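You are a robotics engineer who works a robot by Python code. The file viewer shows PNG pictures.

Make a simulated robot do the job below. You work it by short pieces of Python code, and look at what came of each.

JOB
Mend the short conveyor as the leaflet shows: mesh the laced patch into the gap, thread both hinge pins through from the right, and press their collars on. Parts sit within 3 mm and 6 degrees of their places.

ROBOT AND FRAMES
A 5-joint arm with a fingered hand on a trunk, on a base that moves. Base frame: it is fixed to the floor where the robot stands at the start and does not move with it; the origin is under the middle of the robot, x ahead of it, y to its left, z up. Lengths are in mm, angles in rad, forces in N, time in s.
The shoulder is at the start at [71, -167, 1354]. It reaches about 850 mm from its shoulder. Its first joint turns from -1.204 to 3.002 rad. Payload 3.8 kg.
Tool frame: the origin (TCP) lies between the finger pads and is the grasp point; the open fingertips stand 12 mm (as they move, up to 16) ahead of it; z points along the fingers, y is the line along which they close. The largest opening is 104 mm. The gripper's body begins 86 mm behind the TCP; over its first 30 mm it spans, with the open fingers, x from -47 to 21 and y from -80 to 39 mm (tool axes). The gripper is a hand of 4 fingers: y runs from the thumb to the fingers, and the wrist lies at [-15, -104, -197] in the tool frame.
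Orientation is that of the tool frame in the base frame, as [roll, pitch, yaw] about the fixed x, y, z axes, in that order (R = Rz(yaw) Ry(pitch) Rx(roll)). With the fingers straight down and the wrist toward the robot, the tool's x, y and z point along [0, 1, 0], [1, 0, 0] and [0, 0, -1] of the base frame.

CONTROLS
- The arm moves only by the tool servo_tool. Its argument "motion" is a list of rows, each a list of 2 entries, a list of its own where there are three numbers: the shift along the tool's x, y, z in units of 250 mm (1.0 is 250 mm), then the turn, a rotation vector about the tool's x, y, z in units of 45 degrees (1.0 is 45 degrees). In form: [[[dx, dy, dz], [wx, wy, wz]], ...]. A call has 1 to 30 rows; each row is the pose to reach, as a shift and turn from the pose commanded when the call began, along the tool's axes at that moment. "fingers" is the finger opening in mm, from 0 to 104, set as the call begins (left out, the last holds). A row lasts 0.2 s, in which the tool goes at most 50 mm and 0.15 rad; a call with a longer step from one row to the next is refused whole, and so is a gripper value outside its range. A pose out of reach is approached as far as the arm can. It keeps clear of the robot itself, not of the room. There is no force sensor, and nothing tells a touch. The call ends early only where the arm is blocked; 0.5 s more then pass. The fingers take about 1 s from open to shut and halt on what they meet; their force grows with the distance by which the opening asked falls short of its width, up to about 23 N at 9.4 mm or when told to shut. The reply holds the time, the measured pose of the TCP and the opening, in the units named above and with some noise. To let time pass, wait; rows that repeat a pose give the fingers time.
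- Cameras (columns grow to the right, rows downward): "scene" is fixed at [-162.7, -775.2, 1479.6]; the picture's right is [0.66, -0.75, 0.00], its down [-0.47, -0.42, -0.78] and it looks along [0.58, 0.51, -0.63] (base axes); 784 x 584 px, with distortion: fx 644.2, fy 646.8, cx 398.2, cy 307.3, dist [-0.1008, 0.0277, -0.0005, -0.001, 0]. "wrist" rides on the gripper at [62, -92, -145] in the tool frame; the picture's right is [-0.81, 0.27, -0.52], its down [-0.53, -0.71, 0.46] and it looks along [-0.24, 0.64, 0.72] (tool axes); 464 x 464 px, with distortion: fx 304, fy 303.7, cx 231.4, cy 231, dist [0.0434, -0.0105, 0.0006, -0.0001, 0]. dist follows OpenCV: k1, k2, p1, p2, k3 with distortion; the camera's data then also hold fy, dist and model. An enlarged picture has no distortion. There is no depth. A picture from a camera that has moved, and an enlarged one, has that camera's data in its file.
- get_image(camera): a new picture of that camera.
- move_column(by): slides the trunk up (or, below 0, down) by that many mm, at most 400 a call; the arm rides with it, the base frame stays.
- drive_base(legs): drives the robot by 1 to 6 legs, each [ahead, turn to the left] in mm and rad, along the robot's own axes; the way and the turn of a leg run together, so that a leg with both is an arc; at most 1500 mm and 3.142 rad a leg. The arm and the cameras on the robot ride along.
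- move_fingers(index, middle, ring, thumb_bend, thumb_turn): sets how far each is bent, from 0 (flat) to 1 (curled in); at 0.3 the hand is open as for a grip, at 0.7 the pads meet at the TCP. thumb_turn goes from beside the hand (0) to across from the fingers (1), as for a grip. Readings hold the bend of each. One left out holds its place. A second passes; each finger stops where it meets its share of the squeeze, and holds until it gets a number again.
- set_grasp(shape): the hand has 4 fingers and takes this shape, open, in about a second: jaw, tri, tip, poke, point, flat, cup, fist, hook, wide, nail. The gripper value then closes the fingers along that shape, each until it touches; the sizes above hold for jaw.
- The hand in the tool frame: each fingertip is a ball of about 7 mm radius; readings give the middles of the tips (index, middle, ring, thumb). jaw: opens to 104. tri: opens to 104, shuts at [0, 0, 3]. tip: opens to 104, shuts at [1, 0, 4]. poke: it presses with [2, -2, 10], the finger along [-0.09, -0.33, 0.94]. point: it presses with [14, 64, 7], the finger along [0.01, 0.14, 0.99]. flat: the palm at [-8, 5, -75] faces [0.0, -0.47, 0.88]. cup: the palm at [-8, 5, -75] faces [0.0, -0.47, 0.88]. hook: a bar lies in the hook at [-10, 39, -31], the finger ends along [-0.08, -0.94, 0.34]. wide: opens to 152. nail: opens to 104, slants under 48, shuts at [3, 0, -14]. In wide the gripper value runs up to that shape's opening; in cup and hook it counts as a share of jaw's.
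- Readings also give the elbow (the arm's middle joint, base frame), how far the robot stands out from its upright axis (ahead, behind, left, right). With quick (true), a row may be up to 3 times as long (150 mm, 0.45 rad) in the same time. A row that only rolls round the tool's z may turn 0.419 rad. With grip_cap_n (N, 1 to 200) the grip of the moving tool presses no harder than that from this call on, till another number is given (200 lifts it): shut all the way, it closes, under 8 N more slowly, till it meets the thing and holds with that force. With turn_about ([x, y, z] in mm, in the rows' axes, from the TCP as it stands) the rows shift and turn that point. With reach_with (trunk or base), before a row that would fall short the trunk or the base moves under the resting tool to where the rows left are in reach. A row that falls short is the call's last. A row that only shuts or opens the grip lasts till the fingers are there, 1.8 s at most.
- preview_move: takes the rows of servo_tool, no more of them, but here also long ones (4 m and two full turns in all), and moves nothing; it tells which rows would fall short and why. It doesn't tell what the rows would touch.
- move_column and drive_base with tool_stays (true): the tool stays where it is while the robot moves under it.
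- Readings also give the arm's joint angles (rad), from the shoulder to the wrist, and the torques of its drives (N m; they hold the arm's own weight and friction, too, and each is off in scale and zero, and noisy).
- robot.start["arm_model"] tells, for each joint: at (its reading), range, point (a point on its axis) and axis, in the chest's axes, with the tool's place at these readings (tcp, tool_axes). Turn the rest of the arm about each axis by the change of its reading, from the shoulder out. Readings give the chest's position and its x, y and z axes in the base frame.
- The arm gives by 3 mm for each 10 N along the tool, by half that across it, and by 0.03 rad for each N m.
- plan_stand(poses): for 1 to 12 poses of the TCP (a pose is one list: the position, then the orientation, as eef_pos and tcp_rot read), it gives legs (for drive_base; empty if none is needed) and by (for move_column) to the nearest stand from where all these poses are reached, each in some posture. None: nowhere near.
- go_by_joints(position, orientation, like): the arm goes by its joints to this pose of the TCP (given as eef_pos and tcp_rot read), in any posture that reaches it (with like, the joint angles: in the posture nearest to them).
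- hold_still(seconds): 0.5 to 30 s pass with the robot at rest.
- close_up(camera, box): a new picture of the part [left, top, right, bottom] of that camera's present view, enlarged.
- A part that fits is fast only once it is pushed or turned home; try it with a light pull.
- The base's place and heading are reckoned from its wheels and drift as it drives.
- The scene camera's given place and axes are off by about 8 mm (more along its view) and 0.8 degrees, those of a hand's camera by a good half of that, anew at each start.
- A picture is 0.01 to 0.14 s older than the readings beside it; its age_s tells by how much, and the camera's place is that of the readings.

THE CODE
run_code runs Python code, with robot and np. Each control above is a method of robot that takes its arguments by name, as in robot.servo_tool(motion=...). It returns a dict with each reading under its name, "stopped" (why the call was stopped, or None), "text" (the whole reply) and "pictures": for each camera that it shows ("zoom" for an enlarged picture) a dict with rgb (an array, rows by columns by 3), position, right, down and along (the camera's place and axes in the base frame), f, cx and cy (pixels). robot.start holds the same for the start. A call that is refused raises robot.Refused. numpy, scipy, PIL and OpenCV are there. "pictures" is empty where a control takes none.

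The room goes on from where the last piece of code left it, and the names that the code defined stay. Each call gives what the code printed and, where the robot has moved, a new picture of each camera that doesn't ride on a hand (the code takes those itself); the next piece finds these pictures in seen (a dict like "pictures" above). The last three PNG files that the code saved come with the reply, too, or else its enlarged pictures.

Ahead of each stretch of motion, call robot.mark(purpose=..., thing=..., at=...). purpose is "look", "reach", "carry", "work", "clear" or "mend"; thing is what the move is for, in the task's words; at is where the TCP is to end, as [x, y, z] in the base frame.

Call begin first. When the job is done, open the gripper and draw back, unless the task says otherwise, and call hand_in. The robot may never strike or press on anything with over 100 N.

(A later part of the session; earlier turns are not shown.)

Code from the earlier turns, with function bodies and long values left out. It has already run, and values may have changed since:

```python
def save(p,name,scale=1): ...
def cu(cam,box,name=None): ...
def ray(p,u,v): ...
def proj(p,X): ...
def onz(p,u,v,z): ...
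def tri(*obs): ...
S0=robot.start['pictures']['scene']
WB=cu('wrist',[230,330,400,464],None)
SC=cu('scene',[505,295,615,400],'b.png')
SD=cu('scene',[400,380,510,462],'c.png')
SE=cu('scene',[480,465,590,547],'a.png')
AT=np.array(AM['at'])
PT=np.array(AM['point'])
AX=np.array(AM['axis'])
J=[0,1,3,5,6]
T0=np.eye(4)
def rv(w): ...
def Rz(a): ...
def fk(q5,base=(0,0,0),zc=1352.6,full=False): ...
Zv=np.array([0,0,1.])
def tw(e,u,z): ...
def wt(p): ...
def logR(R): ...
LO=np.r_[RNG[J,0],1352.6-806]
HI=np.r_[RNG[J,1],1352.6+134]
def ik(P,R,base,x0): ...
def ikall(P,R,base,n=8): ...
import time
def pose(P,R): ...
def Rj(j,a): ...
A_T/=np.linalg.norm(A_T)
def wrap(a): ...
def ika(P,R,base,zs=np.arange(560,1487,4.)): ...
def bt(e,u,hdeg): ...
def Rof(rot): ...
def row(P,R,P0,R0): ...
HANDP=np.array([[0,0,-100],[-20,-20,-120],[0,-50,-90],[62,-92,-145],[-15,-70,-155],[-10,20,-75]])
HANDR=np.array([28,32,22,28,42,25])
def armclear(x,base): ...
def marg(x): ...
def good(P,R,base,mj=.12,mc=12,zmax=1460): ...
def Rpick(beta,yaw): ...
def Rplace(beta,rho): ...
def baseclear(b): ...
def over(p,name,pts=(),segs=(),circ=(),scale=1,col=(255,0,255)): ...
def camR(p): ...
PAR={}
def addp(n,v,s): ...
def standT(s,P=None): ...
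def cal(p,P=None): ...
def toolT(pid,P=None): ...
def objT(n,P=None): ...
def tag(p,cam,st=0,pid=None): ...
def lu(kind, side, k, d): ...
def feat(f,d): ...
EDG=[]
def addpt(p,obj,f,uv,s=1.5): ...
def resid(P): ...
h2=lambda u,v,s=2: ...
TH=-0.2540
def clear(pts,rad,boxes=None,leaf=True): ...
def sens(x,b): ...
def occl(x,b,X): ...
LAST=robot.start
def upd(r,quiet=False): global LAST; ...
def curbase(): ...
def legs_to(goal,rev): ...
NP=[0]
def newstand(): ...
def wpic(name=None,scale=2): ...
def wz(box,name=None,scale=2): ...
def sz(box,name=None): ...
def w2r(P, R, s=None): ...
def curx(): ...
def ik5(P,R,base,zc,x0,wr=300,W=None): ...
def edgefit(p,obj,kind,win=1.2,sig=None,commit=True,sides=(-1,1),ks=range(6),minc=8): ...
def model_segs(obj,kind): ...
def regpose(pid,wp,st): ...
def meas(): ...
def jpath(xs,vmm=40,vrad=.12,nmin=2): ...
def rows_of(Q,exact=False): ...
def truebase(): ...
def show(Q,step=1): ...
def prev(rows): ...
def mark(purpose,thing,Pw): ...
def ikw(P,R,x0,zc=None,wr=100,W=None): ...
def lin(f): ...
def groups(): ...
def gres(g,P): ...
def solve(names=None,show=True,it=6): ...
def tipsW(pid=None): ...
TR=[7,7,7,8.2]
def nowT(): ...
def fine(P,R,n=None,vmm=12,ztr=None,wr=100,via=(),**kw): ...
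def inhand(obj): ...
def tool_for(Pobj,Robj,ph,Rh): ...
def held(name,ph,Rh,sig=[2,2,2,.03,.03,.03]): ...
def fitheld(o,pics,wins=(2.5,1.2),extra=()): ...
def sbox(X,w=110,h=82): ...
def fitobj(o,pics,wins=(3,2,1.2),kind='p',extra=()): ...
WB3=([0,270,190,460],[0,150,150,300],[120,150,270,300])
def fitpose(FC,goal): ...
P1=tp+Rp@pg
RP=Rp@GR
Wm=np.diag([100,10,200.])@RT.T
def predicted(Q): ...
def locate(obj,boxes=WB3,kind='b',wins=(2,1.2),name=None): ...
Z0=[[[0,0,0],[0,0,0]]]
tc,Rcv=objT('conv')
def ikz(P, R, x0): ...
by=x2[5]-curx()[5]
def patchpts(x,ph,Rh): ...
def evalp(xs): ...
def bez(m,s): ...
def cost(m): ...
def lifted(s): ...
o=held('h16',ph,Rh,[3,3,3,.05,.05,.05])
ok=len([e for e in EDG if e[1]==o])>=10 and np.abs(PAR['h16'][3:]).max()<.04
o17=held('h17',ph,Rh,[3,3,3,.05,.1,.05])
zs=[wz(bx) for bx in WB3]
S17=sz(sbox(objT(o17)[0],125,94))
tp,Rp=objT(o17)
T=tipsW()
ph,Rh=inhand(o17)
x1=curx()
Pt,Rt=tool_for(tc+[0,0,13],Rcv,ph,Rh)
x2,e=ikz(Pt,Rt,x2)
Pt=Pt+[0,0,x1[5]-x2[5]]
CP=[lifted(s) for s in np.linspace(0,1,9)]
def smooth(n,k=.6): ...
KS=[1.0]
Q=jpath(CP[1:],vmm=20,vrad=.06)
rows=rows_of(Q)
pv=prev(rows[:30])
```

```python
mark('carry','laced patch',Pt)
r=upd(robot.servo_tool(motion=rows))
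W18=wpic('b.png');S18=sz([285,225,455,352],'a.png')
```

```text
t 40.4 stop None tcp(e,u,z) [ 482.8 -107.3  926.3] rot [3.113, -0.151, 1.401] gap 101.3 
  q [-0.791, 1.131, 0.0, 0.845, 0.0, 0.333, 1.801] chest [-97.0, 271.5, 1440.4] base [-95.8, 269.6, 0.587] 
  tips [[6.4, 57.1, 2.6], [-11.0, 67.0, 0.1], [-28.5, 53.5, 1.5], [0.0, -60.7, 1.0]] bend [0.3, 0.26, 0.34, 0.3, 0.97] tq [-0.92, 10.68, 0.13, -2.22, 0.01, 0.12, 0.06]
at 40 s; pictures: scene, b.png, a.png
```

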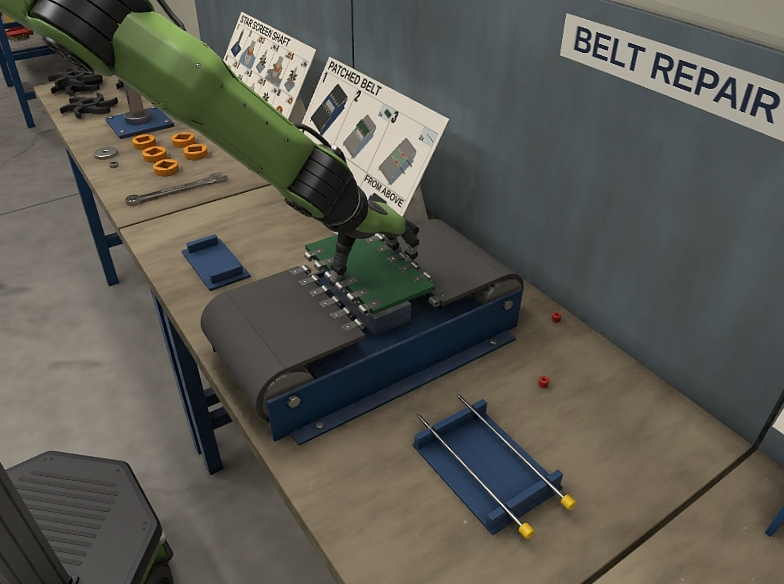

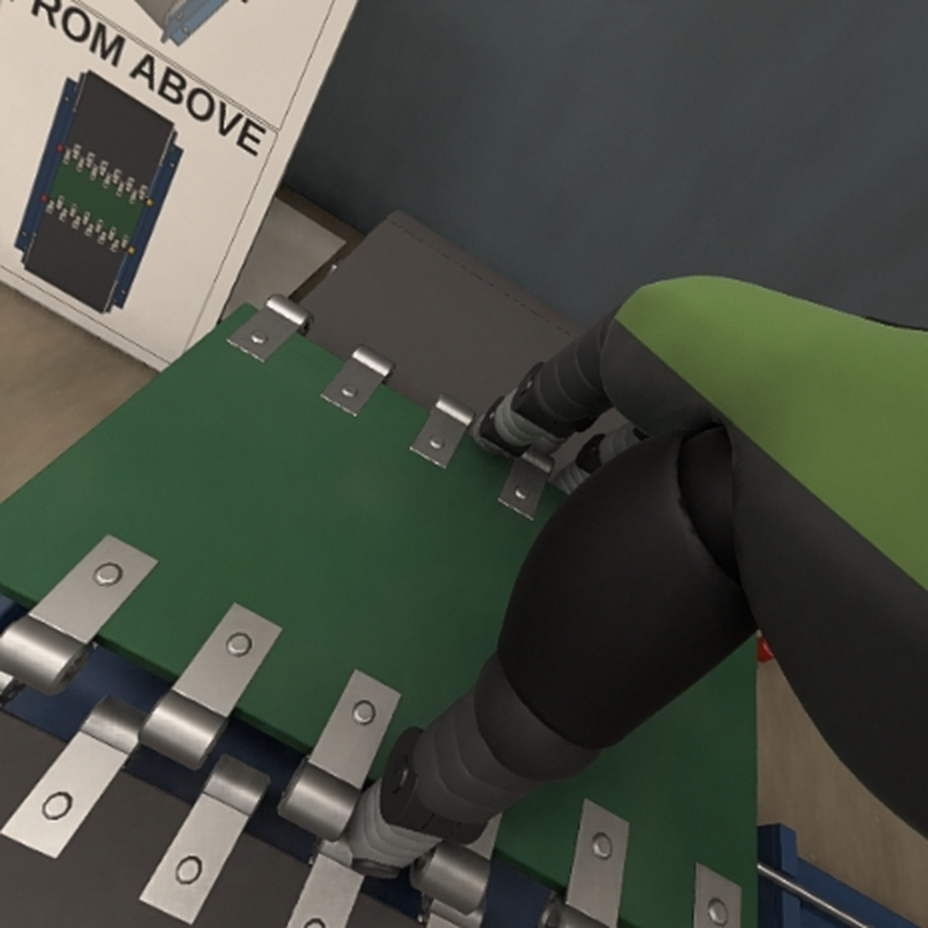

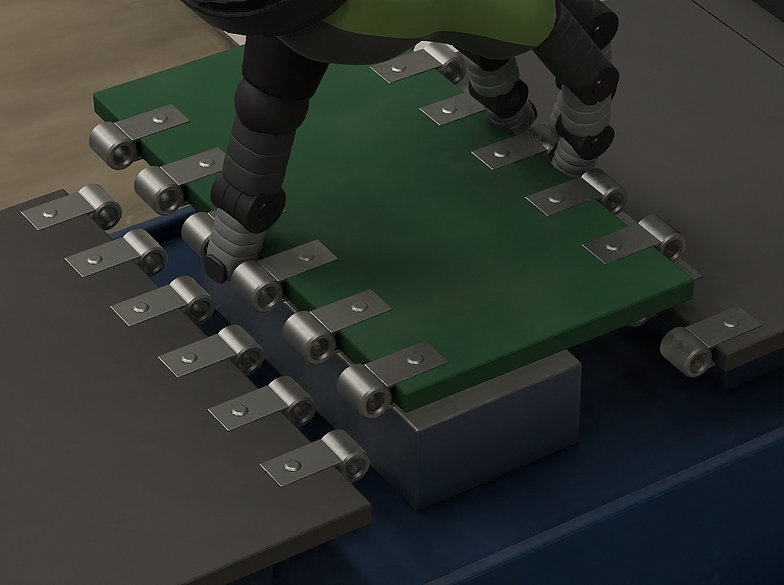

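```python
def patchvsgap(name,first=False):
    o=held(name,ph,Rh,[2,2,2,.03,.05,.03]);S=sz([295,230,445,342])
    zs=[wz(bx) for bx in WB3];zb=[wz([0,330,134,464]),wz([60,344,180,464])]
    fitobj(o,zs,wins=(2,1.2))
    k='pn%d'%NP[0]
    for win in ((4,2,1.2) if first else (2,1.2)):
        EDG[:]=[e for e in EDG if not (e[1]=='conv' and any(e[0] is p for p in zb))]
        n=[len(edgefit(p,'conv','b',win=win,sides=(-1,))) for p in zb]
        if sum(n): solve([k,name]+(['st1'] if first else []),show=False)
    print('belt edges',n,'scene',len(edgefit(S,o,'p',win=2.)))
    solve(None if first else [k,name],show=[k,name,'st1','wc','conv'] if first else [k,name])
    tp,Rp=objT(o);tc,Rcv=objT('conv');print('patch in gap frame',((tp-tc)@Rcv).round(2),np.degrees(Rcv.T@logR(Rp@Rcv.T)).round(2))
    print('tips',((tipsW()-tc)@Rcv).round(1))
    over(cal(S),'a.png',segs=model_segs(o,'p')+model_segs('conv','b'));over(cal(zb[0]),'b.png',segs=model_segs(o,'p')+model_segs('conv','b'),scale=1.5)
    return o
o=patchvsgap('h18',True)
```

```text
[5, 5, 8] [5, 5, 8] rms 0.22 n 36 max 0.4
h18 [1.1867, -1.8559, 4.4872, -0.0021, -0.0087, 0.0114] +- [0.059, 0.16, 0.316, 0.005, 0.003, 0.001]
pn18 [0.0, 0.0, 0.0, -0.0, 0.0, 0.0] +- [0.001, 0.001, 0.001, 0.3, 0.3, 0.3]
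belt edges [6, 3] scene 29
rms 0.36 n 1588 max 2.3
pn18 [0.0015, -0.0011, 0.0005, 0.0889, 0.473, 0.3542] +- [0.001, 0.001, 0.001, 0.279, 0.252, 0.233]
h18 [1.1802, -1.8441, 4.2471, 0.0012, -0.0103, 0.0136] +- [0.218, 0.225, 0.233, 0.002, 0.002, 0.001]
st1 [-11.8078, -2.3754, -0.0045] +- [0.752, 0.869, 0.002]
wc [-0.0097, 0.0062, -0.0014, -0.3605, -0.8383, 9.6093] +- [0.001, 0.001, 0.001, 0.305, 0.277, 0.222]
conv [424.3458, -227.829, 888.0, 0.0, -0.0, -0.2555] +- [0.49, 0.453, 0.265, 0.0, 0.0, 0.002]
patch in gap frame [-0.7  -0.11 34.91] [-0.89  0.22 -0.5 ]
tips [[ 57.6   9.3  39. ]
 [ 68.8  -7.5  39.1]
 [ 56.8 -25.5  34.7]
 [-59.3  -6.3  36.3]]
at 40 s; pictures: a.png, b.png
```

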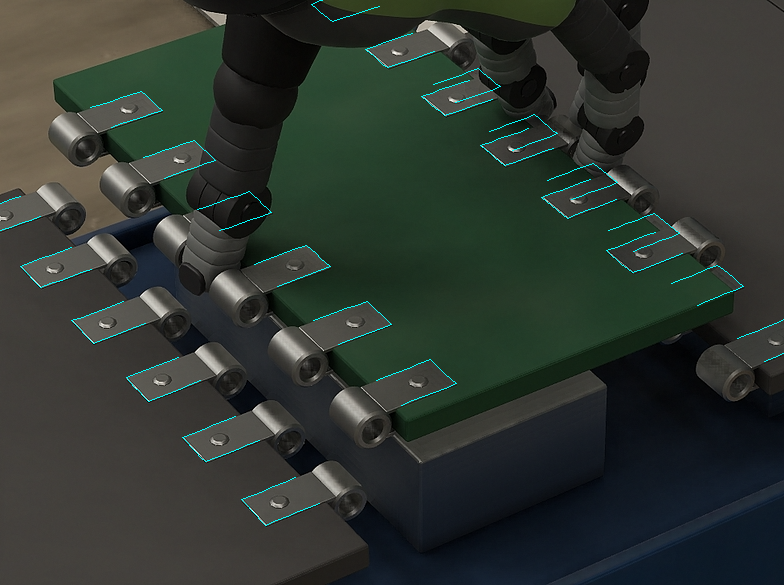

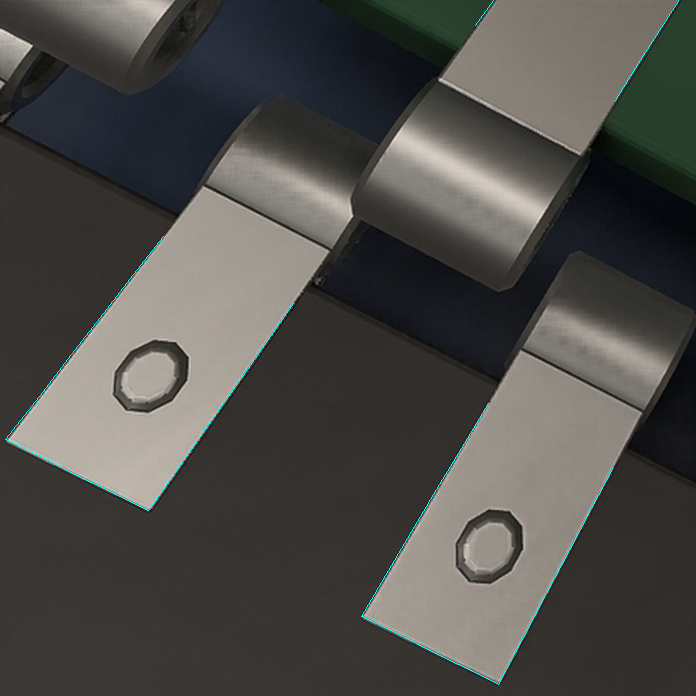

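```python
ph,Rh=inhand(o);tc,Rcv=objT('conv')
r=upd(robot.move_column(by=-17.5))
W19=wpic();o=patchvsgap('h19')
```

```text
t 41.4 stop None tcp(e,u,z) [ 483.6 -107.7  909. ] rot [3.112, -0.149, 1.401] gap 101.3 
  q [-0.791, 1.129, 0.0, 0.845, 0.0, 0.333, 1.799] chest [-96.8, 271.9, 1423.1] base [-95.8, 269.6, 0.587] 
  tips [[6.4, 57.1, 2.6], [-11.0, 67.0, 0.1], [-26.5, 54.4, 0.8], [0.0, -60.7, 1.0]] bend [0.31, 0.26, 0.34, 0.3, 0.97] tq [-0.93, 10.51, 0.13, -2.1, 0.01, 0.01, 0.04]
[5, 5, 8] [5, 5, 8] rms 0.24 n 36 max 0.5
h19 [1.2254, -1.6743, 4.539, -0.0027, 0.001, -0.0004] +- [0.059, 0.159, 0.316, 0.005, 0.003, 0.001]
pn19 [0.0, 0.0, 0.0, -0.0, -0.0, 0.0] +- [0.001, 0.001, 0.001, 0.3, 0.3, 0.3]
belt edges [6, 3] scene 24
rms 0.35 n 102 max 1.0
pn19 [-0.0023, -0.0002, -0.0007, 0.0167, -0.7347, 0.3828] +- [0.001, 0.001, 0.001, 0.173, 0.181, 0.169]
h19 [1.1727, -1.4324, 4.7421, 0.0007, 0.0038, -0.0012] +- [0.045, 0.096, 0.171, 0.002, 0.001, 0.001]
patch in gap frame [-0.53 -0.16 16.97] [-0.95  0.23 -0.44]
tips [[ 57.4   9.1  21.5]
 [ 68.6  -7.6  21.8]
 [ 57.3 -23.8  18.4]
 [-59.6  -6.4  18.8]]
at 41 s; pictures: scene, a.png, b.png
```

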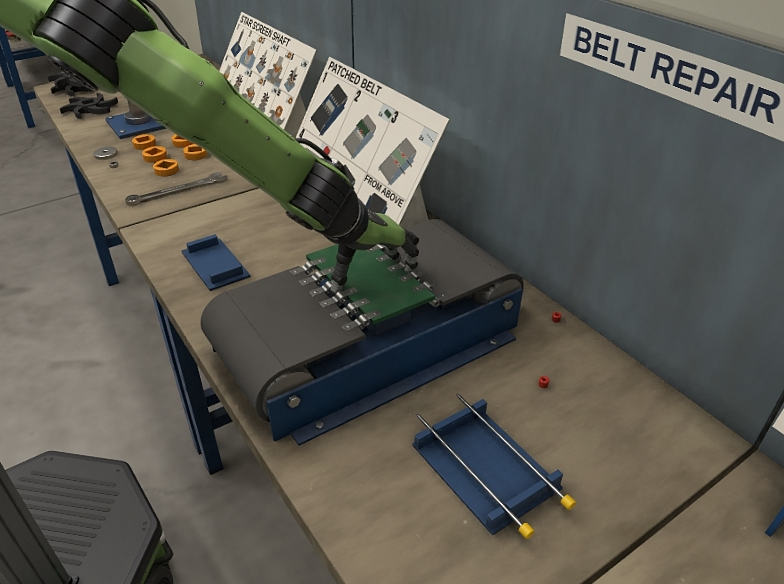

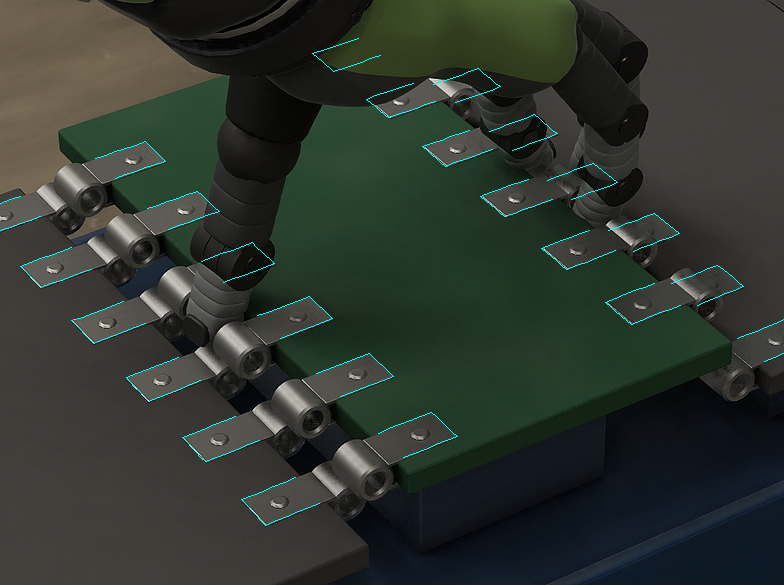

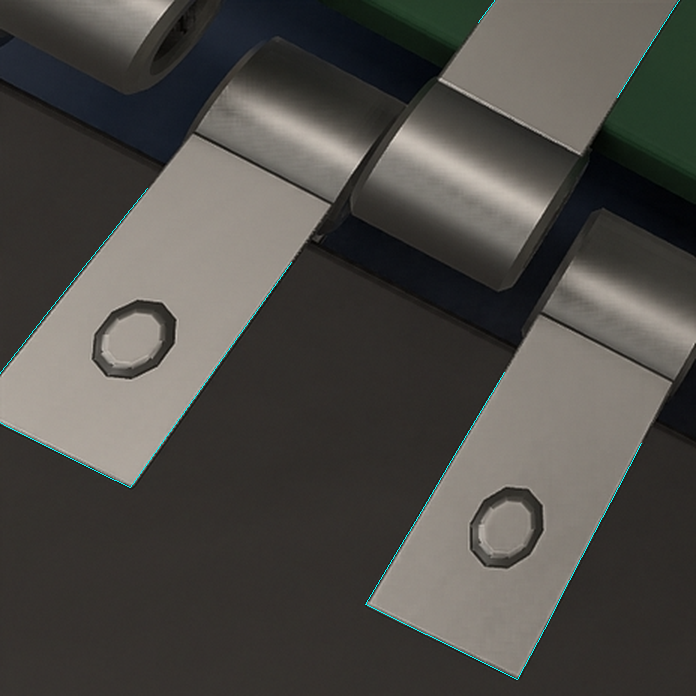

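```python
ph,Rh=inhand(o);KS[0]=.6
Pt,Rt=tool_for(tc+[0,0,12.0],Rcv,ph,Rh)
rows,Q=fine(Pt,Rt,n=4,W=Wm);Pp,Rq=predicted(Q);print(((np.array(LAST['fingertips'])@Rq.T+Pp-tc)@Rcv).round(1))
r=upd(robot.servo_tool(motion=rows))
W20=wpic();o=patchvsgap('h20')
```

```text
fine n 4 end err [-0.01  0.    0.01] [-0.   -1.23 -0.  ] x [  -0.74     1.095    0.797    0.372    1.75  1423.1  ]
[[ 57.8   9.7  18.2]
 [ 69.1  -7.   18.4]
 [ 58.  -23.2  14.5]
 [-58.9  -6.7  12.2]]
t 42.4 stop None tcp(e,u,z) [ 482.9 -107.2  904.3] rot [3.087, -0.171, 1.414] gap 101.4 
  q [-0.745, 1.101, 0.0, 0.796, 0.0, 0.38, 1.761] chest [-97.4, 270.6, 1420.6] base [-95.8, 269.6, 0.587] 
  tips [[6.4, 57.1, 2.6], [-11.0, 67.0, -1.7], [-26.5, 54.4, 0.8], [0.0, -60.7, 1.0]] bend [0.31, 0.26, 0.34, 0.3, 0.97] tq [-1.06, 10.91, 0.15, -2.3, 0.01, 0.14, 0.05]
[5, 5, 8] [5, 5, 8] rms 0.24 n 36 max 0.5
h20 [1.2794, -1.59, 4.5247, -0.0048, -0.0006, 0.0008] +- [0.059, 0.159, 0.316, 0.005, 0.003, 0.001]
pn20 [0.0, -0.0, 0.0, 0.0, 0.0, 0.0] +- [0.001, 0.001, 0.001, 0.3, 0.3, 0.3]
belt edges [3, 3] scene 26
rms 0.34 n 100 max 0.9
pn20 [0.0034, 0.0001, -0.0017, 0.0369, 0.9729, 0.2279] +- [0.001, 0.001, 0.001, 0.171, 0.178, 0.176]
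h20 [1.3385, -1.826, 4.0988, -0.0021, -0.0035, 0.0023] +- [0.045, 0.101, 0.178, 0.002, 0.001, 0.001]
patch in gap frame [ 0.11 -0.18 12.36] [ 0.56 -0.94 -0.16]
tips [[ 58.3   9.4  17.6]
 [ 69.5  -7.6  19.3]
 [ 58.5 -23.4  13.6]
 [-58.5  -6.9  12.2]]
at 42 s; pictures: scene, a.png, b.png
```

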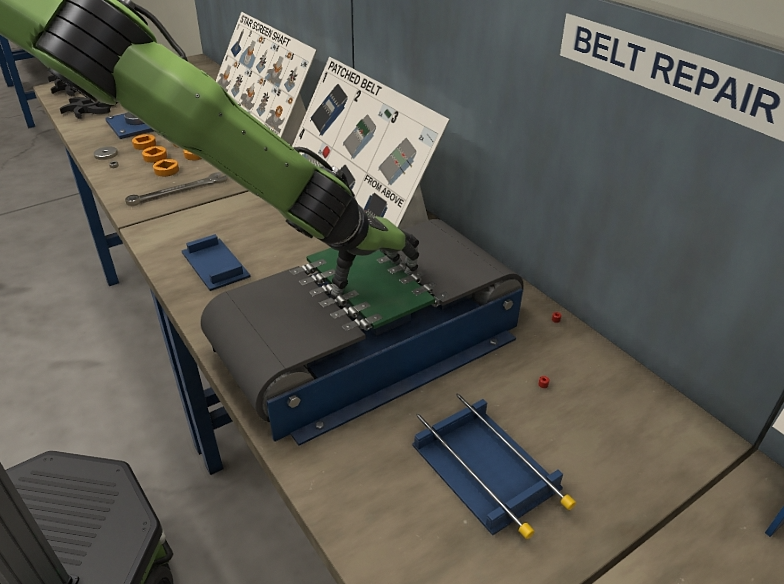

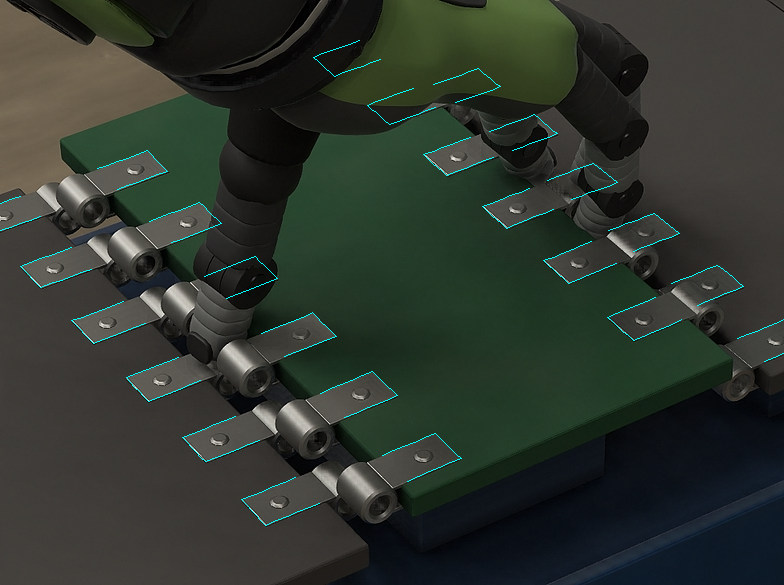

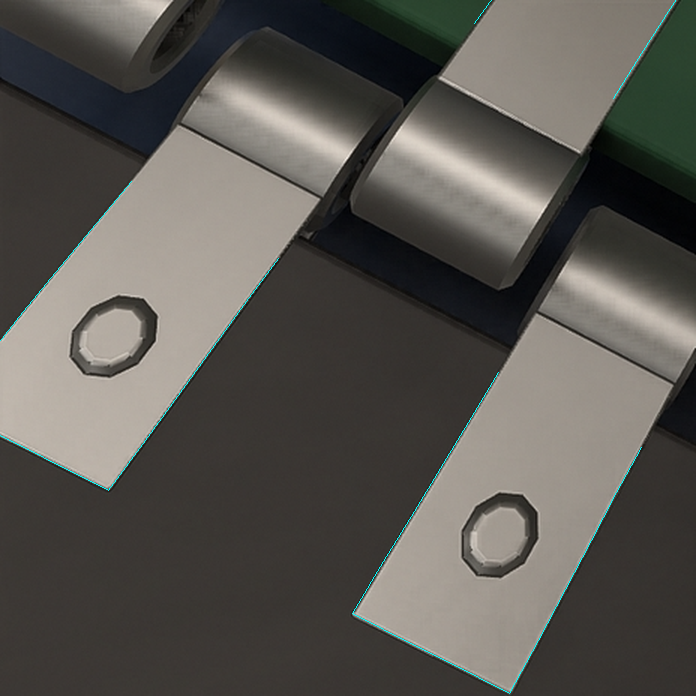

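```python
mark('clear','laced patch',nowT()[0])
r=upd(robot.servo_tool(motion=Z0,fingers=126))
W21=wpic('b.png')
addp('seat',PAR['conv'],[3,3,3,.03,.03,.03])
S21=sz([295,230,445,342],'c.png');zs=[wz(bx) for bx in ([0,290,174,464],[0,170,150,320],[120,160,270,310])]
fitobj('seat',[S21]+zs,wins=(3,2,1.2))
def seatrep(n='seat'):
    tp,Rp=objT(n);tc,Rcv=objT('conv');print('patch in gap frame',((tp-tc)@Rcv).round(2),np.degrees(Rcv.T@logR(Rp@Rcv.T)).round(2))
seatrep();over(cal(S21),'a.png',segs=model_segs('seat','p'))
```

```text
t 44.1 stop None tcp(e,u,z) [ 482.5 -107.1  903.8] rot [3.086, -0.169, 1.411] gap 119.9 
  q [-0.74, 1.098, 0.0, 0.792, 0.0, 0.379, 1.756] chest [-97.4, 270.7, 1420.5] base [-95.8, 269.6, 0.587] 
  tips [[5.7, 65.5, -0.5], [-11.4, 71.3, -2.3], [-28.2, 70.6, -6.4], [-1.0, -71.3, -3.7]] bend [0.24, 0.24, 0.23, 0.0, 1.0] tq [-1.44, 10.38, 0.17, -1.96, 0.0, 0.08, 0.03]
[22, 3, 6, 9] [28, 3, 6, 9] [28, 3, 6, 9] rms 0.55 n 92 max 2.3
seat [423.8384, -227.8972, 887.6332, 0.0014, 0.0026, -0.2495] +- [0.234, 0.224, 0.232, 0.001, 0.001, 0.001]
pn21 [-0.0011, -0.0003, -0.0015, 0.0671, -0.1723, -0.2013] +- [0.001, 0.001, 0.001, 0.24, 0.226, 0.238]
patch in gap frame [-0.47 -0.19 -0.37] [0.08 0.15 0.34]
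at 47 s; pictures: scene, b.png, c.png, a.png
```

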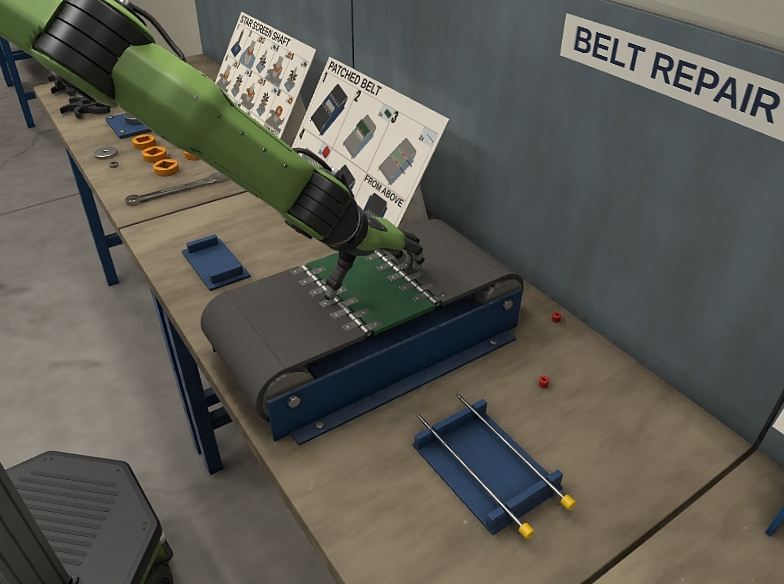

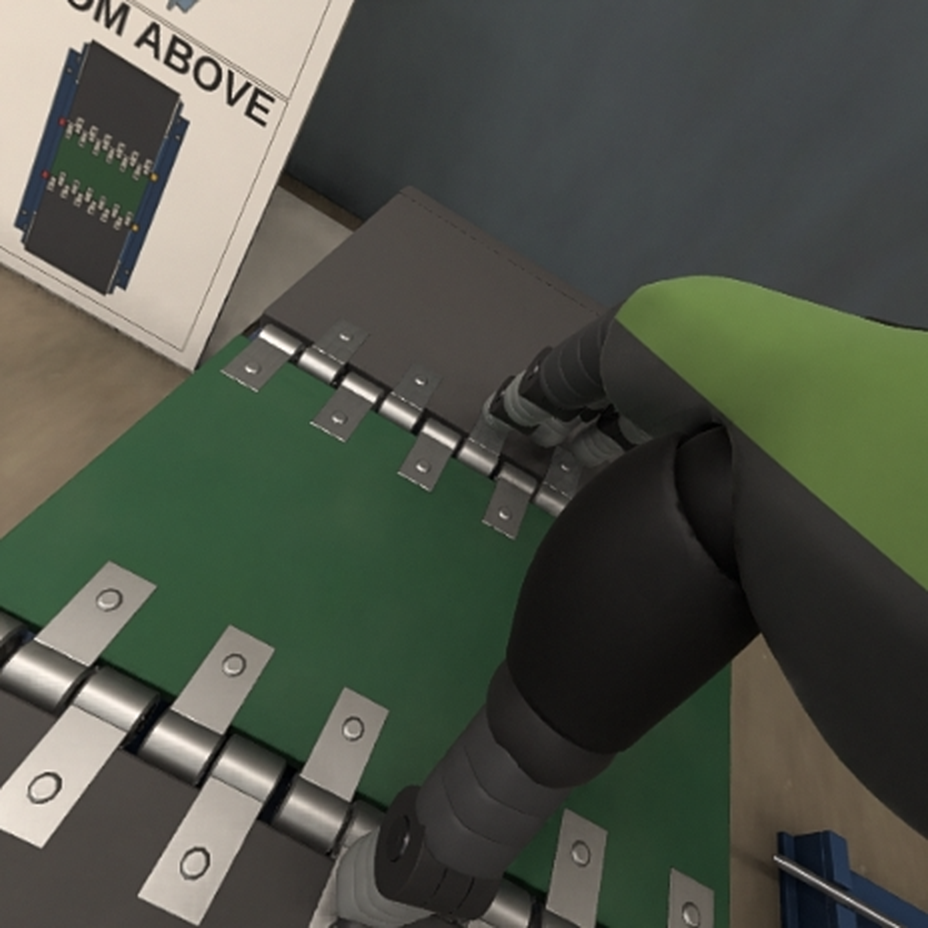

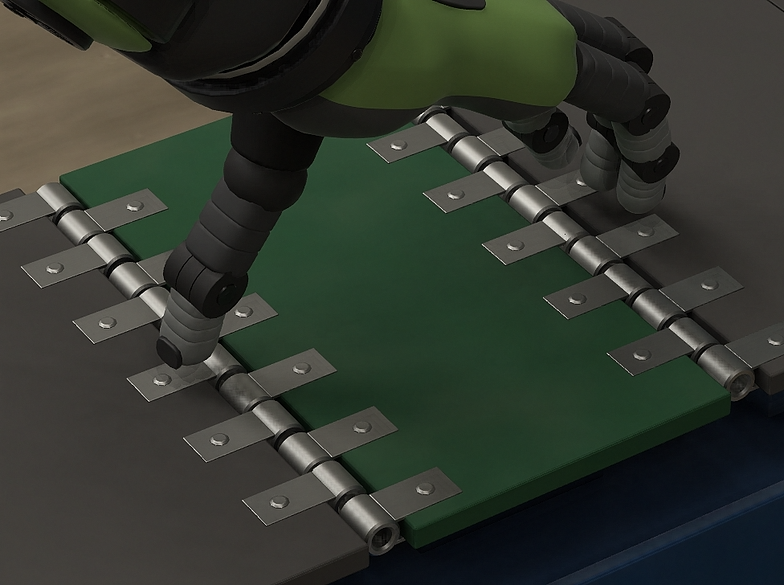

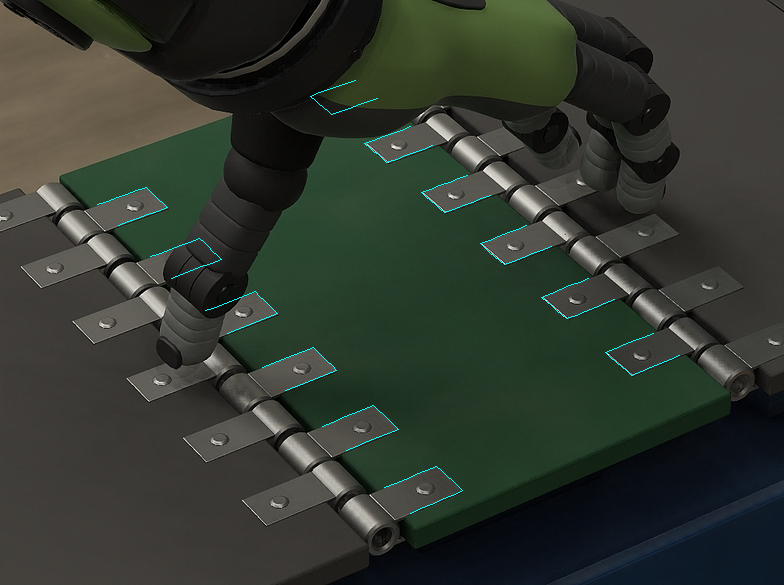

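```python
EDG[:]=[e for e in EDG if e[1]!='seat']
W22=wpic();S22=sz([295,230,445,342]);zs=[wz(bx) for bx in ([0,290,174,464],[0,170,150,320],[120,160,270,310])]
fitobj('seat',[S22]+zs,wins=(2,1.2))
print([len(edgefit(p,'conv','b')) for p in [S22]+zs]);solve(['seat','pn22'],show=['seat','pn22']);seatrep()
Wp=wz([380,400,464,464],'a.png',1.5)
sz([345,305,400,346],'b.png');sz([415,280,470,321],'c.png')
cD,cE,cC,c0=[cal(p) for p in (SD,SE,SC,S0)]
X,e=tri((cD,400,98),(cal(WB),*h2(555,651)));print('pin2 tip',wt(X),e)
X,e=tri((cC,302,466),(cal(WB),*h2(730,286)));print('collar1',wt(X),e)
print('conv',wt(PAR['conv'][:3]),PAR['conv'][5]-TH)
```

```text
[29, 3, 6, 9] [29, 3, 6, 9] rms 0.23 n 94 max 0.6
seat [423.7838, -227.9589, 887.6863, 0.0006, 0.0012, -0.2509] +- [0.232, 0.221, 0.23, 0.001, 0.001, 0.001]
pn22 [-0.0012, -0.0002, -0.0008, 0.2526, -0.4591, -0.2439] +- [0.001, 0.001, 0.001, 0.239, 0.225, 0.238]
[21, 3, 0, 0]
rms 0.23 n 100 max 0.6
seat [423.5483, -228.1993, 887.9288, 0.0002, 0.0014, -0.2509] +- [0.126, 0.117, 0.126, 0.001, 0.001, 0.001]
pn22 [-0.0018, -0.0, -0.0007, 0.1101, -0.6316, -0.1042] +- [0.001, 0.001, 0.001, 0.179, 0.184, 0.187]
patch in gap frame [-0.68 -0.56 -0.07] [0.01 0.08 0.26]
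pin2 tip [ 492.854 -309.498  804.884] [0.23, 0.23]
collar1 [ 630.539 -351.356  792.48 ] [0.27, 0.27]
conv [ 467.979 -113.891  888.   ] -0.0014971098517141956
at 53 s; pictures: a.png, b.png, c.png
```

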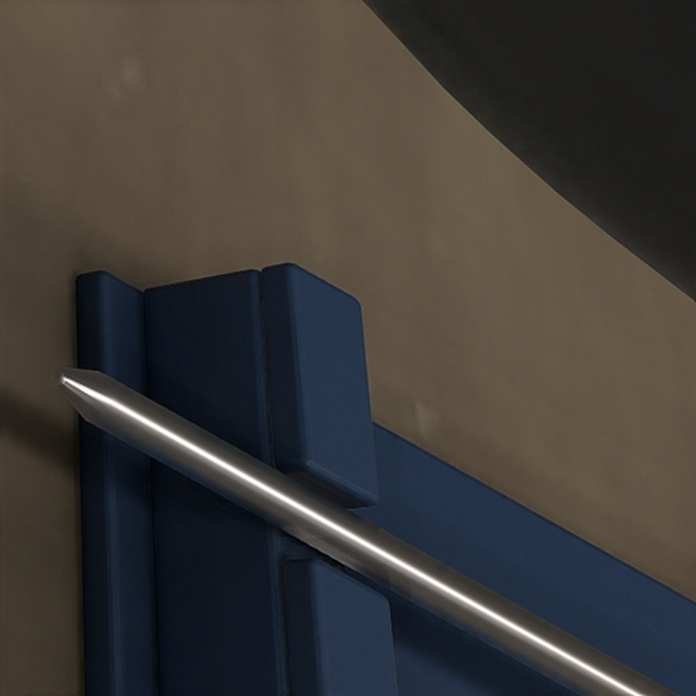

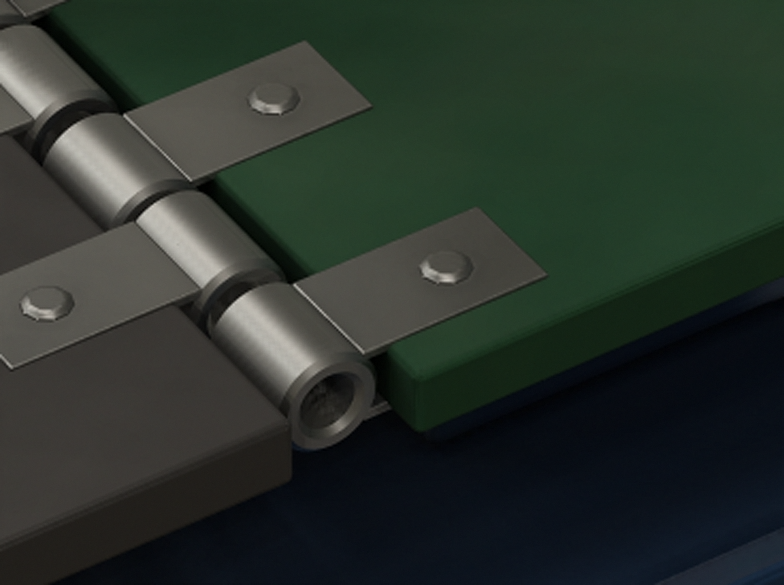

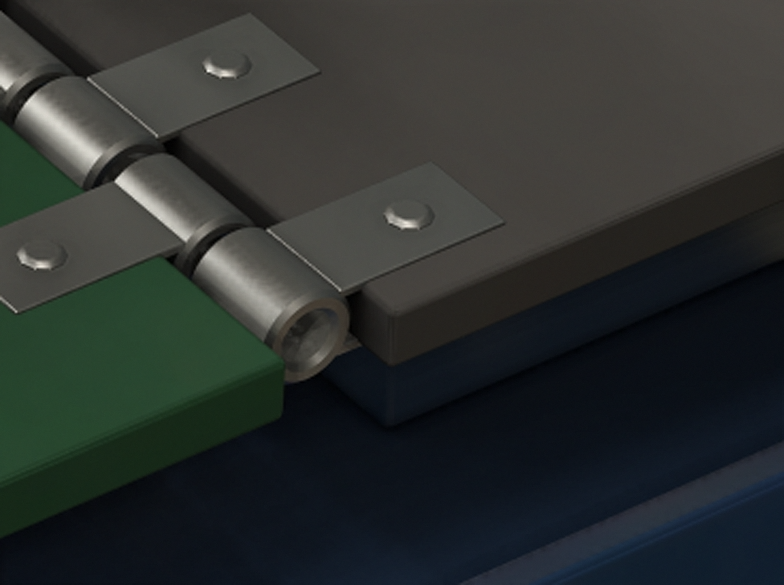

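```python
X,e=tri((cD,400,98),(cal(Wp),*h2(62,378,1.5)),(cal(WB),*h2(555,651)));print('pin2 tip',wt(X),e);ZP=X[2]
print('tips',wt(onz(cD,120,240,ZP)),wt(onz(cD,400,98,ZP)))
print('head end',wt(onz(cE,357,489,ZP)),wt(onz(cE,644,292,ZP)),'head front',wt(onz(cE,306,436,ZP)),wt(onz(cE,595,241,ZP)))
print('supports top',[wt(onz(cE,*s,ZP+2.5)).round(1) for s in [(183,268),(220,305),(469,142),(434,106)]],[wt(onz(cD,*s,ZP+2.5)).round(1) for s in [(229,326),(258,356),(505,223),(478,195)]])
sc=cE['f']/((onz(cE,357,489,ZP)-cE['position'])@cE['along']);print('px/mm',sc,'head dia',81/sc,'pin dia',24/sc)
sc=cC['f']/((onz(cC,302,466,792)-cC['position'])@cC['along']);print('collar dia',57/sc,'hole',20/sc)
for z in (776,778,780,782): print(z,wt(onz(cC,297,498,z)),wt(onz(cC,302,466,792.5)),wt(onz(cE,98,489,z)))
```

```text
pin2 tip [ 492.816 -309.642  805.124] [0.12, 0.32, 0.41]
tips [ 422.998 -309.268  805.124] [ 492.965 -309.59   805.124]
head end [ 422.433 -538.501  805.124] [ 492.059 -538.57   805.124] head front [ 422.25  -526.163  805.124] [ 492.624 -526.204  805.124]
supports top [array([ 425.9, -490.3,  807.6]), array([ 426.2, -499.6,  807.6]), array([ 487.4, -499.4,  807.6]), array([ 487.7, -490.1,  807.6])] [array([ 426.1, -340.6,  807.6]), array([ 426.2, -349.7,  807.6]), array([ 487.3, -349.6,  807.6]), array([ 487.6, -340.8,  807.6])]
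px/mm 5.877270303869236 head dia 13.781908234963185 pin dia 4.083528365915018
collar dia 15.522461839647152 hole 5.446477838472685
776 [ 634.89  -348.824  776.   ] [ 630.87  -351.235  792.5  ] [ 400.491 -501.684  776.   ]
778 [ 633.207 -350.097  778.   ] [ 630.87  -351.235  792.5  ] [ 399.482 -502.518  778.   ]
780 [ 631.524 -351.37   780.   ] [ 630.87  -351.235  792.5  ] [ 398.472 -503.351  780.   ]
782 [ 629.841 -352.643  782.   ] [ 630.87  -351.235  792.5  ] [ 397.463 -504.185  782.   ]
at 53 s; pictures: none, as the robot has not moved
```

```python
TH=PAR['conv'][5]
E=np.array([np.cos(TH),np.sin(TH),0]);Uv=np.array([-np.sin(TH),np.cos(TH),0]);RT=np.c_[E,Uv,Zv];RDOWN=np.c_[Uv,E,-Zv]
CC=wt(PAR['conv'][:3]);print(CC)
PIN=[onz(cD,120,240,ZP),onz(cD,400,98,ZP)];print([wt(p) for p in PIN])
ZT=780
BOX=[(200,815,-1500,1500,0,ZT),(215,722,-228,0,0,858),(215,722,-214,-14,0,894),(800,2000,-1500,1500,0,2500),(402,513,-502,-338,0,ZT+28)]
print(ika(*w2r(P1,RP),curbase()),ika(*w2r(P1,RP),curbase(),np.arange(1000,1480,8.)))
def Rpin(phi): return rv(-Uv*phi)@RDOWN
print(wt(Rpin(.3)[:,2]))
KP=[(PIN[0]-Uv*125,(-20,20)),(PIN[1]-Uv*125,(-20,20))]+[(tw(CC[0]+s*60,u,888),(-30,50)) for s in(-1,1) for u in (-365,-230)]
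def zrange(P,lim,b):
    out=[]
    for ph_ in range(lim[0],lim[1]+1,10):
        s=good(P,Rpin(np.radians(ph_)),b,mj=.15,mc=10,zmax=1470)
        if s: out.append((ph_,s[0][5]))
    return out
t=time.time();res=[]
for e in range(-200,81,40):
  for u in range(-300,161,50):
    for h in range(0,76,10):
        b=bt(e,u,h)
        if baseclear(b)<25: continue
        zr=[]
        for P,lim in KP:
            z=zrange(P,lim,b)
            if len(z)<2: break
            zr.append(z)
        else:
            lo=max(min(a[1] for a in z) for z in zr);hi=min(max(a[1] for a in z) for z in zr);res.append((hi-lo,e,u,h,lo,hi,[len(z) for z in zr]))
res.sort(reverse=True);print(time.time()-t,len(res))
for r_ in res[:40]: print(np.round(r_[:6]),r_[6])
```

```text
[ 468.149 -113.19   888.   ]
[array([ 423.46 , -308.634,  805.124]), array([ 493.428, -308.851,  805.124])]
[] []
[ 0.296  0.    -0.955]
19.30542755126953 42
[ -75. -200. -150.   20. 1193. 1119.] [2, 2, 3, 4, 4, 2]
[ -86. -200. -100.   20. 1201. 1116.] [2, 2, 2, 3, 4, 3]
[ -98. -160. -150.   20. 1236. 1138.] [2, 2, 2, 2, 3, 2]
[-100.  -80.  -50.   10. 1267. 1167.] [3, 3, 3, 2, 3, 3]
[-109. -120.  -50.   10. 1214. 1105.] [3, 2, 3, 2, 5, 2]
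[-115.    0.  100.   10. 1369. 1254.] [3, 3, 2, 2, 5, 3]
[-118. -160. -100.   10. 1192. 1074.] [2, 2, 3, 2, 2, 3]
[-125.  -80.  100.   20. 1370. 1245.] [3, 3, 2, 2, 4, 2]
[-129.  -80. -100.   10. 1252. 1123.] [3, 2, 2, 2, 4, 2]
[-129.  -80.   50.   20. 1369. 1240.] [3, 3, 2, 2, 3, 2]
[-138.  -40.   50.   10. 1332. 1194.] [3, 3, 3, 2, 5, 3]
[-138. -160.  -50.   10. 1209. 1071.] [3, 2, 3, 2, 4, 2]
[-140. -200.  -50.   20. 1252. 1111.] [2, 2, 2, 2, 4, 2]
[-141.  -80.    0.   10. 1287. 1146.] [3, 3, 3, 2, 4, 3]
[-142.   40.  100.    0. 1331. 1189.] [3, 3, 4, 3, 6, 5]
[-143.  -40.  100.   10. 1338. 1195.] [3, 3, 3, 2, 5, 3]
[-144.    0.  150.   10. 1365. 1221.] [3, 3, 3, 2, 5, 4]
[-150.  -80.   50.   10. 1305. 1155.] [3, 3, 3, 2, 5, 4]
[-152. -120.   50.   10. 1267. 1116.] [3, 3, 4, 2, 5, 3]
[-152. -120.  -50.   20. 1316. 1164.] [3, 2, 2, 2, 2, 3]
[-154.    0.   50.   10. 1361. 1207.] [3, 3, 2, 2, 4, 2]
[-156. -120.  100.   20. 1338. 1182.] [3, 3, 3, 2, 4, 3]
[-157. -160.    0.   20. 1305. 1148.] [3, 2, 2, 2, 3, 3]
[-158. -160.  100.   30. 1358. 1200.] [3, 2, 2, 2, 3, 2]
[-159.    0.  100.    0. 1302. 1143.] [3, 3, 6, 4, 6, 4]
[-163.  -80.  150.   20. 1362. 1199.] [3, 3, 3, 2, 4, 2]
[-167. -200.    0.   20. 1267. 1100.] [2, 2, 2, 2, 4, 3]
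[-169.  -40.  150.   10. 1334. 1165.] [3, 3, 4, 2, 5, 5]
[-175.  -80.  100.   10. 1309. 1133.] [3, 3, 4, 3, 6, 4]
[-184.    0.  150.    0. 1302. 1118.] [3, 3, 6, 4, 6, 5]
[-186. -120. -100.   10. 1286. 1100.] [3, 2, 2, 2, 4, 3]
[-191. -120.  100.   10. 1274. 1084.] [3, 3, 5, 3, 5, 4]
[-198.  -40.  100.    0. 1265. 1067.] [3, 3, 6, 5, 6, 2]
[-198.  -40.  150.    0. 1266. 1067.] [3, 3, 6, 5, 6, 4]
[-199. -120.  150.   20. 1334. 1135.] [3, 3, 3, 2, 4, 3]
[-199. -200.   50.   20. 1275. 1076.] [2, 2, 3, 2, 4, 4]
[-201.  -80.  150.   10. 1302. 1102.] [3, 3, 5, 3, 6, 4]
[-217.    0.   50.    0. 1292. 1075.] [3, 3, 4, 2, 6, 2]
[-235. -200.  100.   20. 1271. 1036.] [2, 2, 4, 2, 5, 4]
[-241. -160.  150.   30. 1366. 1125.] [2, 2, 2, 2, 3, 2]
at 53 s; pictures: none, as the robot has not moved
```

```python
AXN=[AX[j]/np.linalg.norm(AX[j]) for j in J];KS_=[np.array([[0,-a[2],a[1]],[a[2],0,-a[0]],[-a[1],a[0],0]]) for a in AXN]
def bfk(q,B):   # B: N x (x,y,heading,zc)
    N=len(q);c,s=np.cos(B[:,2]),np.sin(B[:,2]);R=np.zeros((N,3,3));R[:,0,0]=c;R[:,0,1]=-s;R[:,1,0]=s;R[:,1,1]=c;R[:,2,2]=1
    p=B[:,[0,1,3]].copy();pts=[];axs=[]
    for i,j in enumerate(J):
        d=(q[:,i]-AT[j])[:,None,None];Rq=np.eye(3)+np.sin(d)*KS_[i]+(1-np.cos(d))*(KS_[i]@KS_[i])
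        pts.append(R@PT[j]+p);axs.append(R@AXN[i]);p=p+np.einsum('nij,nj->ni',R,PT[j]-Rq@PT[j]);R=R@Rq
    return R@T0[:3,3]+p,R@T0[:3,:3],np.stack(pts,1),np.stack(axs,1)
def bik(P,v,w,B,q0,it=25,off=np.zeros(3)):
    q=np.tile(q0,(len(B),1)) if np.ndim(q0)==1 else q0.copy()
    for k in range(it):
        p,R,pts,axs=bfk(q,B);p=p+R@off;d=R@v
        e=np.c_[P-p,250*(w-d)];Jm=np.concatenate([np.cross(axs,p[:,None]-pts),250*np.cross(axs,d[:,None])],2)
        dq=np.linalg.solve(Jm@Jm.transpose(0,2,1)+np.eye(5)*(300 if k<it//2 else 10),(Jm@e[...,None]))[...,0]
        dq*=np.minimum(1,.4/np.abs(dq).max(1).clip(1e-9))[:,None];q=np.clip(q+dq,LO[:5],HI[:5])
    p,R,pts,axs=bfk(q,B);p=p+R@off;err=np.linalg.norm(np.c_[P-p,250*(w-R@v)],axis=1)
    return q,err,R,pts,p-R@off
def bclear(R,pts,P):
    s,el,w=pts[:,1],pts[:,2],pts[:,3]
    Q=np.stack([s+(el-s)*t for t in (0,.33,.66,1)]+[el+(w-el)*t for t in (.25,.5,.75,1)]+[R@h+P for h in HANDP],1)
    rad=np.r_[75,70,62,58,50,48,45,45,HANDR];return (clear(Q.reshape(-1,3),0).reshape(len(P),-1)-rad).min(1)
def bmarg(q): return np.minimum(np.minimum(q-LO[:5],HI[:5]-q).min(1),q[:,2]-.3)
def boccl(R,pts,B,X):
    s,el,w=pts[:,1],pts[:,2],pts[:,3]
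    Q=np.stack([s+(el-s)*t for t in np.linspace(0,1,6)]+[el+(w-el)*t for t in np.linspace(.2,1,5)]+[w+R@A_T*60,w+R@A_T*110]+[np.c_[B[:,:2],B[:,3]+z] for z in (-200,0,100)],1)
    rad=np.array([70,68,65,62,60,58,50,48,45,45,45,40,38,130,130,110]);o=c0['position'];d=(X-o)/np.linalg.norm(X-o);v=Q-o
    return (np.linalg.norm(v-(v@d)[...,None]*d,axis=2)-rad).min(1)
def grid(es,us,hs,zs):
    G=[(e,u,h) for e in es for u in us for h in hs if baseclear(bt(e,u,h))>25]
    T_=np.array([[*g,z] for g in G for z in zs],float);B=np.array([[*bt(*g),z] for g in G for z in zs]);return T_,B
t=time.time();TG,BG=grid(range(-200,81,40),range(-300,161,40),range(0,76,5),range(1150,1471,40));print(len(BG))
ex=np.array([1.,0,0]);sc_=np.full(len(BG),1e9);PH=[];QS=[];MG=[];OC=[];q=np.array([-.2,.5,1.8,-1.,.6])
KP=[(PIN[0]-Uv*125,(-20,22)),(PIN[1]-Uv*125,(-20,22))]+[(tw(CC[0]+s*60,u,888),(-25,45)) for s in(-1,1) for u in (-365,-230)]
for i,(P,lim) in enumerate(KP):
    q,err,R,pts,p=bik(P,ex,Uv,BG,q);phi=np.degrees(np.arctan2(R[:,:,2]@E,-R[:,2,2]));PH.append(phi);QS.append(q);MG.append(bmarg(q))
    s=np.minimum.reduce([(phi-lim[0])/20,(lim[1]-phi)/20,bmarg(q)/.3,(bclear(R,pts,p)-5)/30]);s[err>1]=-9;sc_=np.minimum(sc_,s)
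    OC.append(boccl(R,pts,BG,P+Uv*(150 if i in(2,4) else 0)))
PH=np.array(PH).T;QS=np.array(QS);MG=np.array(MG).T;OC=np.array(OC).T;print(time.time()-t,(sc_>0).sum())
for i in np.argsort(-sc_)[:30]: print(TG[i],sc_[i].round(2),PH[i].round(),MG[i].min().round(2),OC[i].round(),QS[2,i].round(2))
```

```text
13446
19.766728162765503 1156
[-120. -260.   50. 1390.] 0.91 [-2.  4. -0. -1.  9.  6.] 0.29 [  4.   1. -23.  24. -41.  24.] [-0.86  1.11  1.96 -0.93  1.81]
[-160. -300.   60. 1430.] 0.91 [-2.  3.  0.  0.  8.  7.] 0.34 [  4.   1. -23.   3. -33.  23.] [-0.81  1.01  1.74 -0.84  1.84]
[-120. -300.   50. 1430.] 0.9 [-2.  3. -0. -7.  7.  1.] 0.56 [  4.   2. -41.  31. -41.  28.] [-0.6   0.79  1.84 -0.97  1.42]
[-120. -260.   50. 1430.] 0.9 [-2.  3. -1. -4.  8.  4.] 0.43 [  4.   2. -57.  29. -35.  25.] [-0.72  0.91  1.82 -0.86  1.57]
[-120. -220.   50. 1470.] 0.9 [-2.  4. -2. -4.  7.  4.] 0.43 [  4.   1. -16.  29. -26.  25.] [-0.72  0.85  1.63 -0.68  1.53]
[-120. -300.   50. 1390.] 0.9 [-1.  4.  1. -4. 10.  3.] 0.47 [ -6.   1. -39.  23. -41.  26.] [-0.68  0.93  1.98 -1.05  1.57]
[-160. -300.   55. 1470.] 0.9 [-1.  4.  0. -4.  8.  2.] 0.42 [  3.   1. -27.  29. -30.  26.] [-0.55  0.78  1.59 -0.79  1.47]
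[ -40. -180.   35. 1390.] 0.89 [-2.  4. -2. -6.  8.  3.] 0.31 [  4.   1. -51.  31. -40.  26.] [-0.84  1.01  2.06 -0.89  1.5 ]
[-160. -300.   60. 1470.] 0.89 [-2.  3. -1. -2.  7.  4.] 0.4 [  4.   2. -25.  23. -28.  25.] [-0.68  0.85  1.59 -0.76  1.65]
[-120. -220.   50. 1430.] 0.89 [-2.  3. -2. -2.  7.  6.] 0.3 [  4.   1. -17.  26. -29.  24.] [-0.85  1.03  1.78 -0.75  1.73]
[-120. -260.   50. 1470.] 0.89 [-2.  3. -2. -6.  6.  1.] 0.53 [  4.   2. -28.  31. -29.  27.] [-0.62  0.77  1.67 -0.78  1.42]
[ -80. -140.   45. 1470.] 0.89 [-2.  4. -5. -4.  5.  4.] 0.29 [  4.   1.  -7.  29. -20.  25.] [-0.86  0.93  1.62 -0.53  1.58]
[ -80. -220.   40. 1430.] 0.89 [-1.  4. -1. -7.  8.  1.] 0.49 [  3.   1. -32.  31. -36.  27.] [-0.66  0.8   1.88 -0.86  1.32]
[-160. -300.   55. 1430.] 0.87 [-0.  5.  2. -2.  9.  5.] 0.49 [  3.   0. -48.  28. -36.  24.] [-0.66  0.91  1.75 -0.88  1.61]
[ -80. -220.   40. 1390.] 0.87 [-1.  5. -0. -5.  9.  3.] 0.39 [  3.   0. -43.  30. -38.  26.] [-0.76  0.97  2.02 -0.94  1.5 ]
[-160. -260.   60. 1470.] 0.87 [-2.  4. -2. -1.  7.  6.] 0.26 [  4.   1. -18.  28. -27.  24.] [-0.78  0.92  1.55 -0.65  1.75]
[ -40. -140.   35. 1430.] 0.86 [-1.  5. -4. -5.  7.  4.] 0.31 [  3.   0. -13.  30. -29.  25.] [-0.84  0.96  1.88 -0.7   1.45]
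[ -80. -180.   45. 1470.] 0.86 [-3.  3. -4. -5.  5.  3.] 0.38 [  5.   2. -11.  30. -21.  26.] [-0.78  0.86  1.69 -0.65  1.48]
[-160. -260.   55. 1430.] 0.86 [-1.  5.  0.  0.  9.  7.] 0.36 [  3.   0. -24.  26. -35.  23.] [-0.79  1.01  1.72 -0.77  1.76]
[ -80. -260.   45. 1390.] 0.86 [-3.  3. -1. -7.  8.  2.] 0.4 [ -3.   2. -37.  25. -42.  27.] [-0.76  0.94  2.05 -1.02  1.55]
[-120. -180.   50. 1470.] 0.86 [-2.  5. -3. -3.  6.  5.] 0.31 [  4.   0. -13.  28. -25.  24.] [-0.81  0.93  1.58 -0.57  1.63]
[-120. -260.   45. 1470.] 0.86 [-1.  4. -1. -8.  7. -1.] 0.59 [  3.   1. -27.  32. -31.  29.] [-0.51  0.69  1.67 -0.81  1.24]
[-160. -260.   55. 1470.] 0.86 [-1.  5. -0. -2.  8.  5.] 0.31 [  3.   0. -22.  28. -31.  25.] [-0.66  0.85  1.56 -0.7   1.57]
[-160. -300.   50. 1470.] 0.86 [-0.  5.  1. -6.  8.  0.] 0.42 [  2.   0. -28.  31. -31.  28.] [-0.44  0.7   1.58 -0.82  1.28]
[-120. -260.   45. 1430.] 0.86 [-0.  5.  1. -6.  9.  2.] 0.56 [  2.   0. -33.  30. -35.  27.] [-0.59  0.8   1.82 -0.9   1.36]
[ -80. -260.   45. 1350.] 0.86 [-3.  3. -0. -4. 10.  5.] 0.26 [-29. -10. -23.  21. -39.  25.] [-0.89  1.18  2.18 -1.09  1.82]
[-120. -300.   55. 1390.] 0.86 [-3.  2.  0. -2.  9.  6.] 0.29 [ -6.   2. -23.   6. -42.  24.] [-0.86  1.09  1.98 -1.01  1.86]
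[-120. -300.   50. 1350.] 0.86 [-1.  5.  3. -2. 12.  6.] 0.35 [-37.  -8. -47.  20. -40.  24.] [-0.8   1.13  2.11 -1.12  1.8 ]
[ -80. -180.   40. 1430.] 0.86 [-1.  5. -2. -4.  8.  4.] 0.38 [  3.   0. -25.  29. -31.  25.] [-0.77  0.93  1.84 -0.75  1.48]
[  40. -100.   25. 1430.] 0.85 [-2.  5. -5. -8.  6.  1.] 0.27 [  4.  -0. -10.  32. -28.  27.] [-0.88  0.91  1.96 -0.67  1.26]
at 53 s; pictures: none, as the robot has not moved
```

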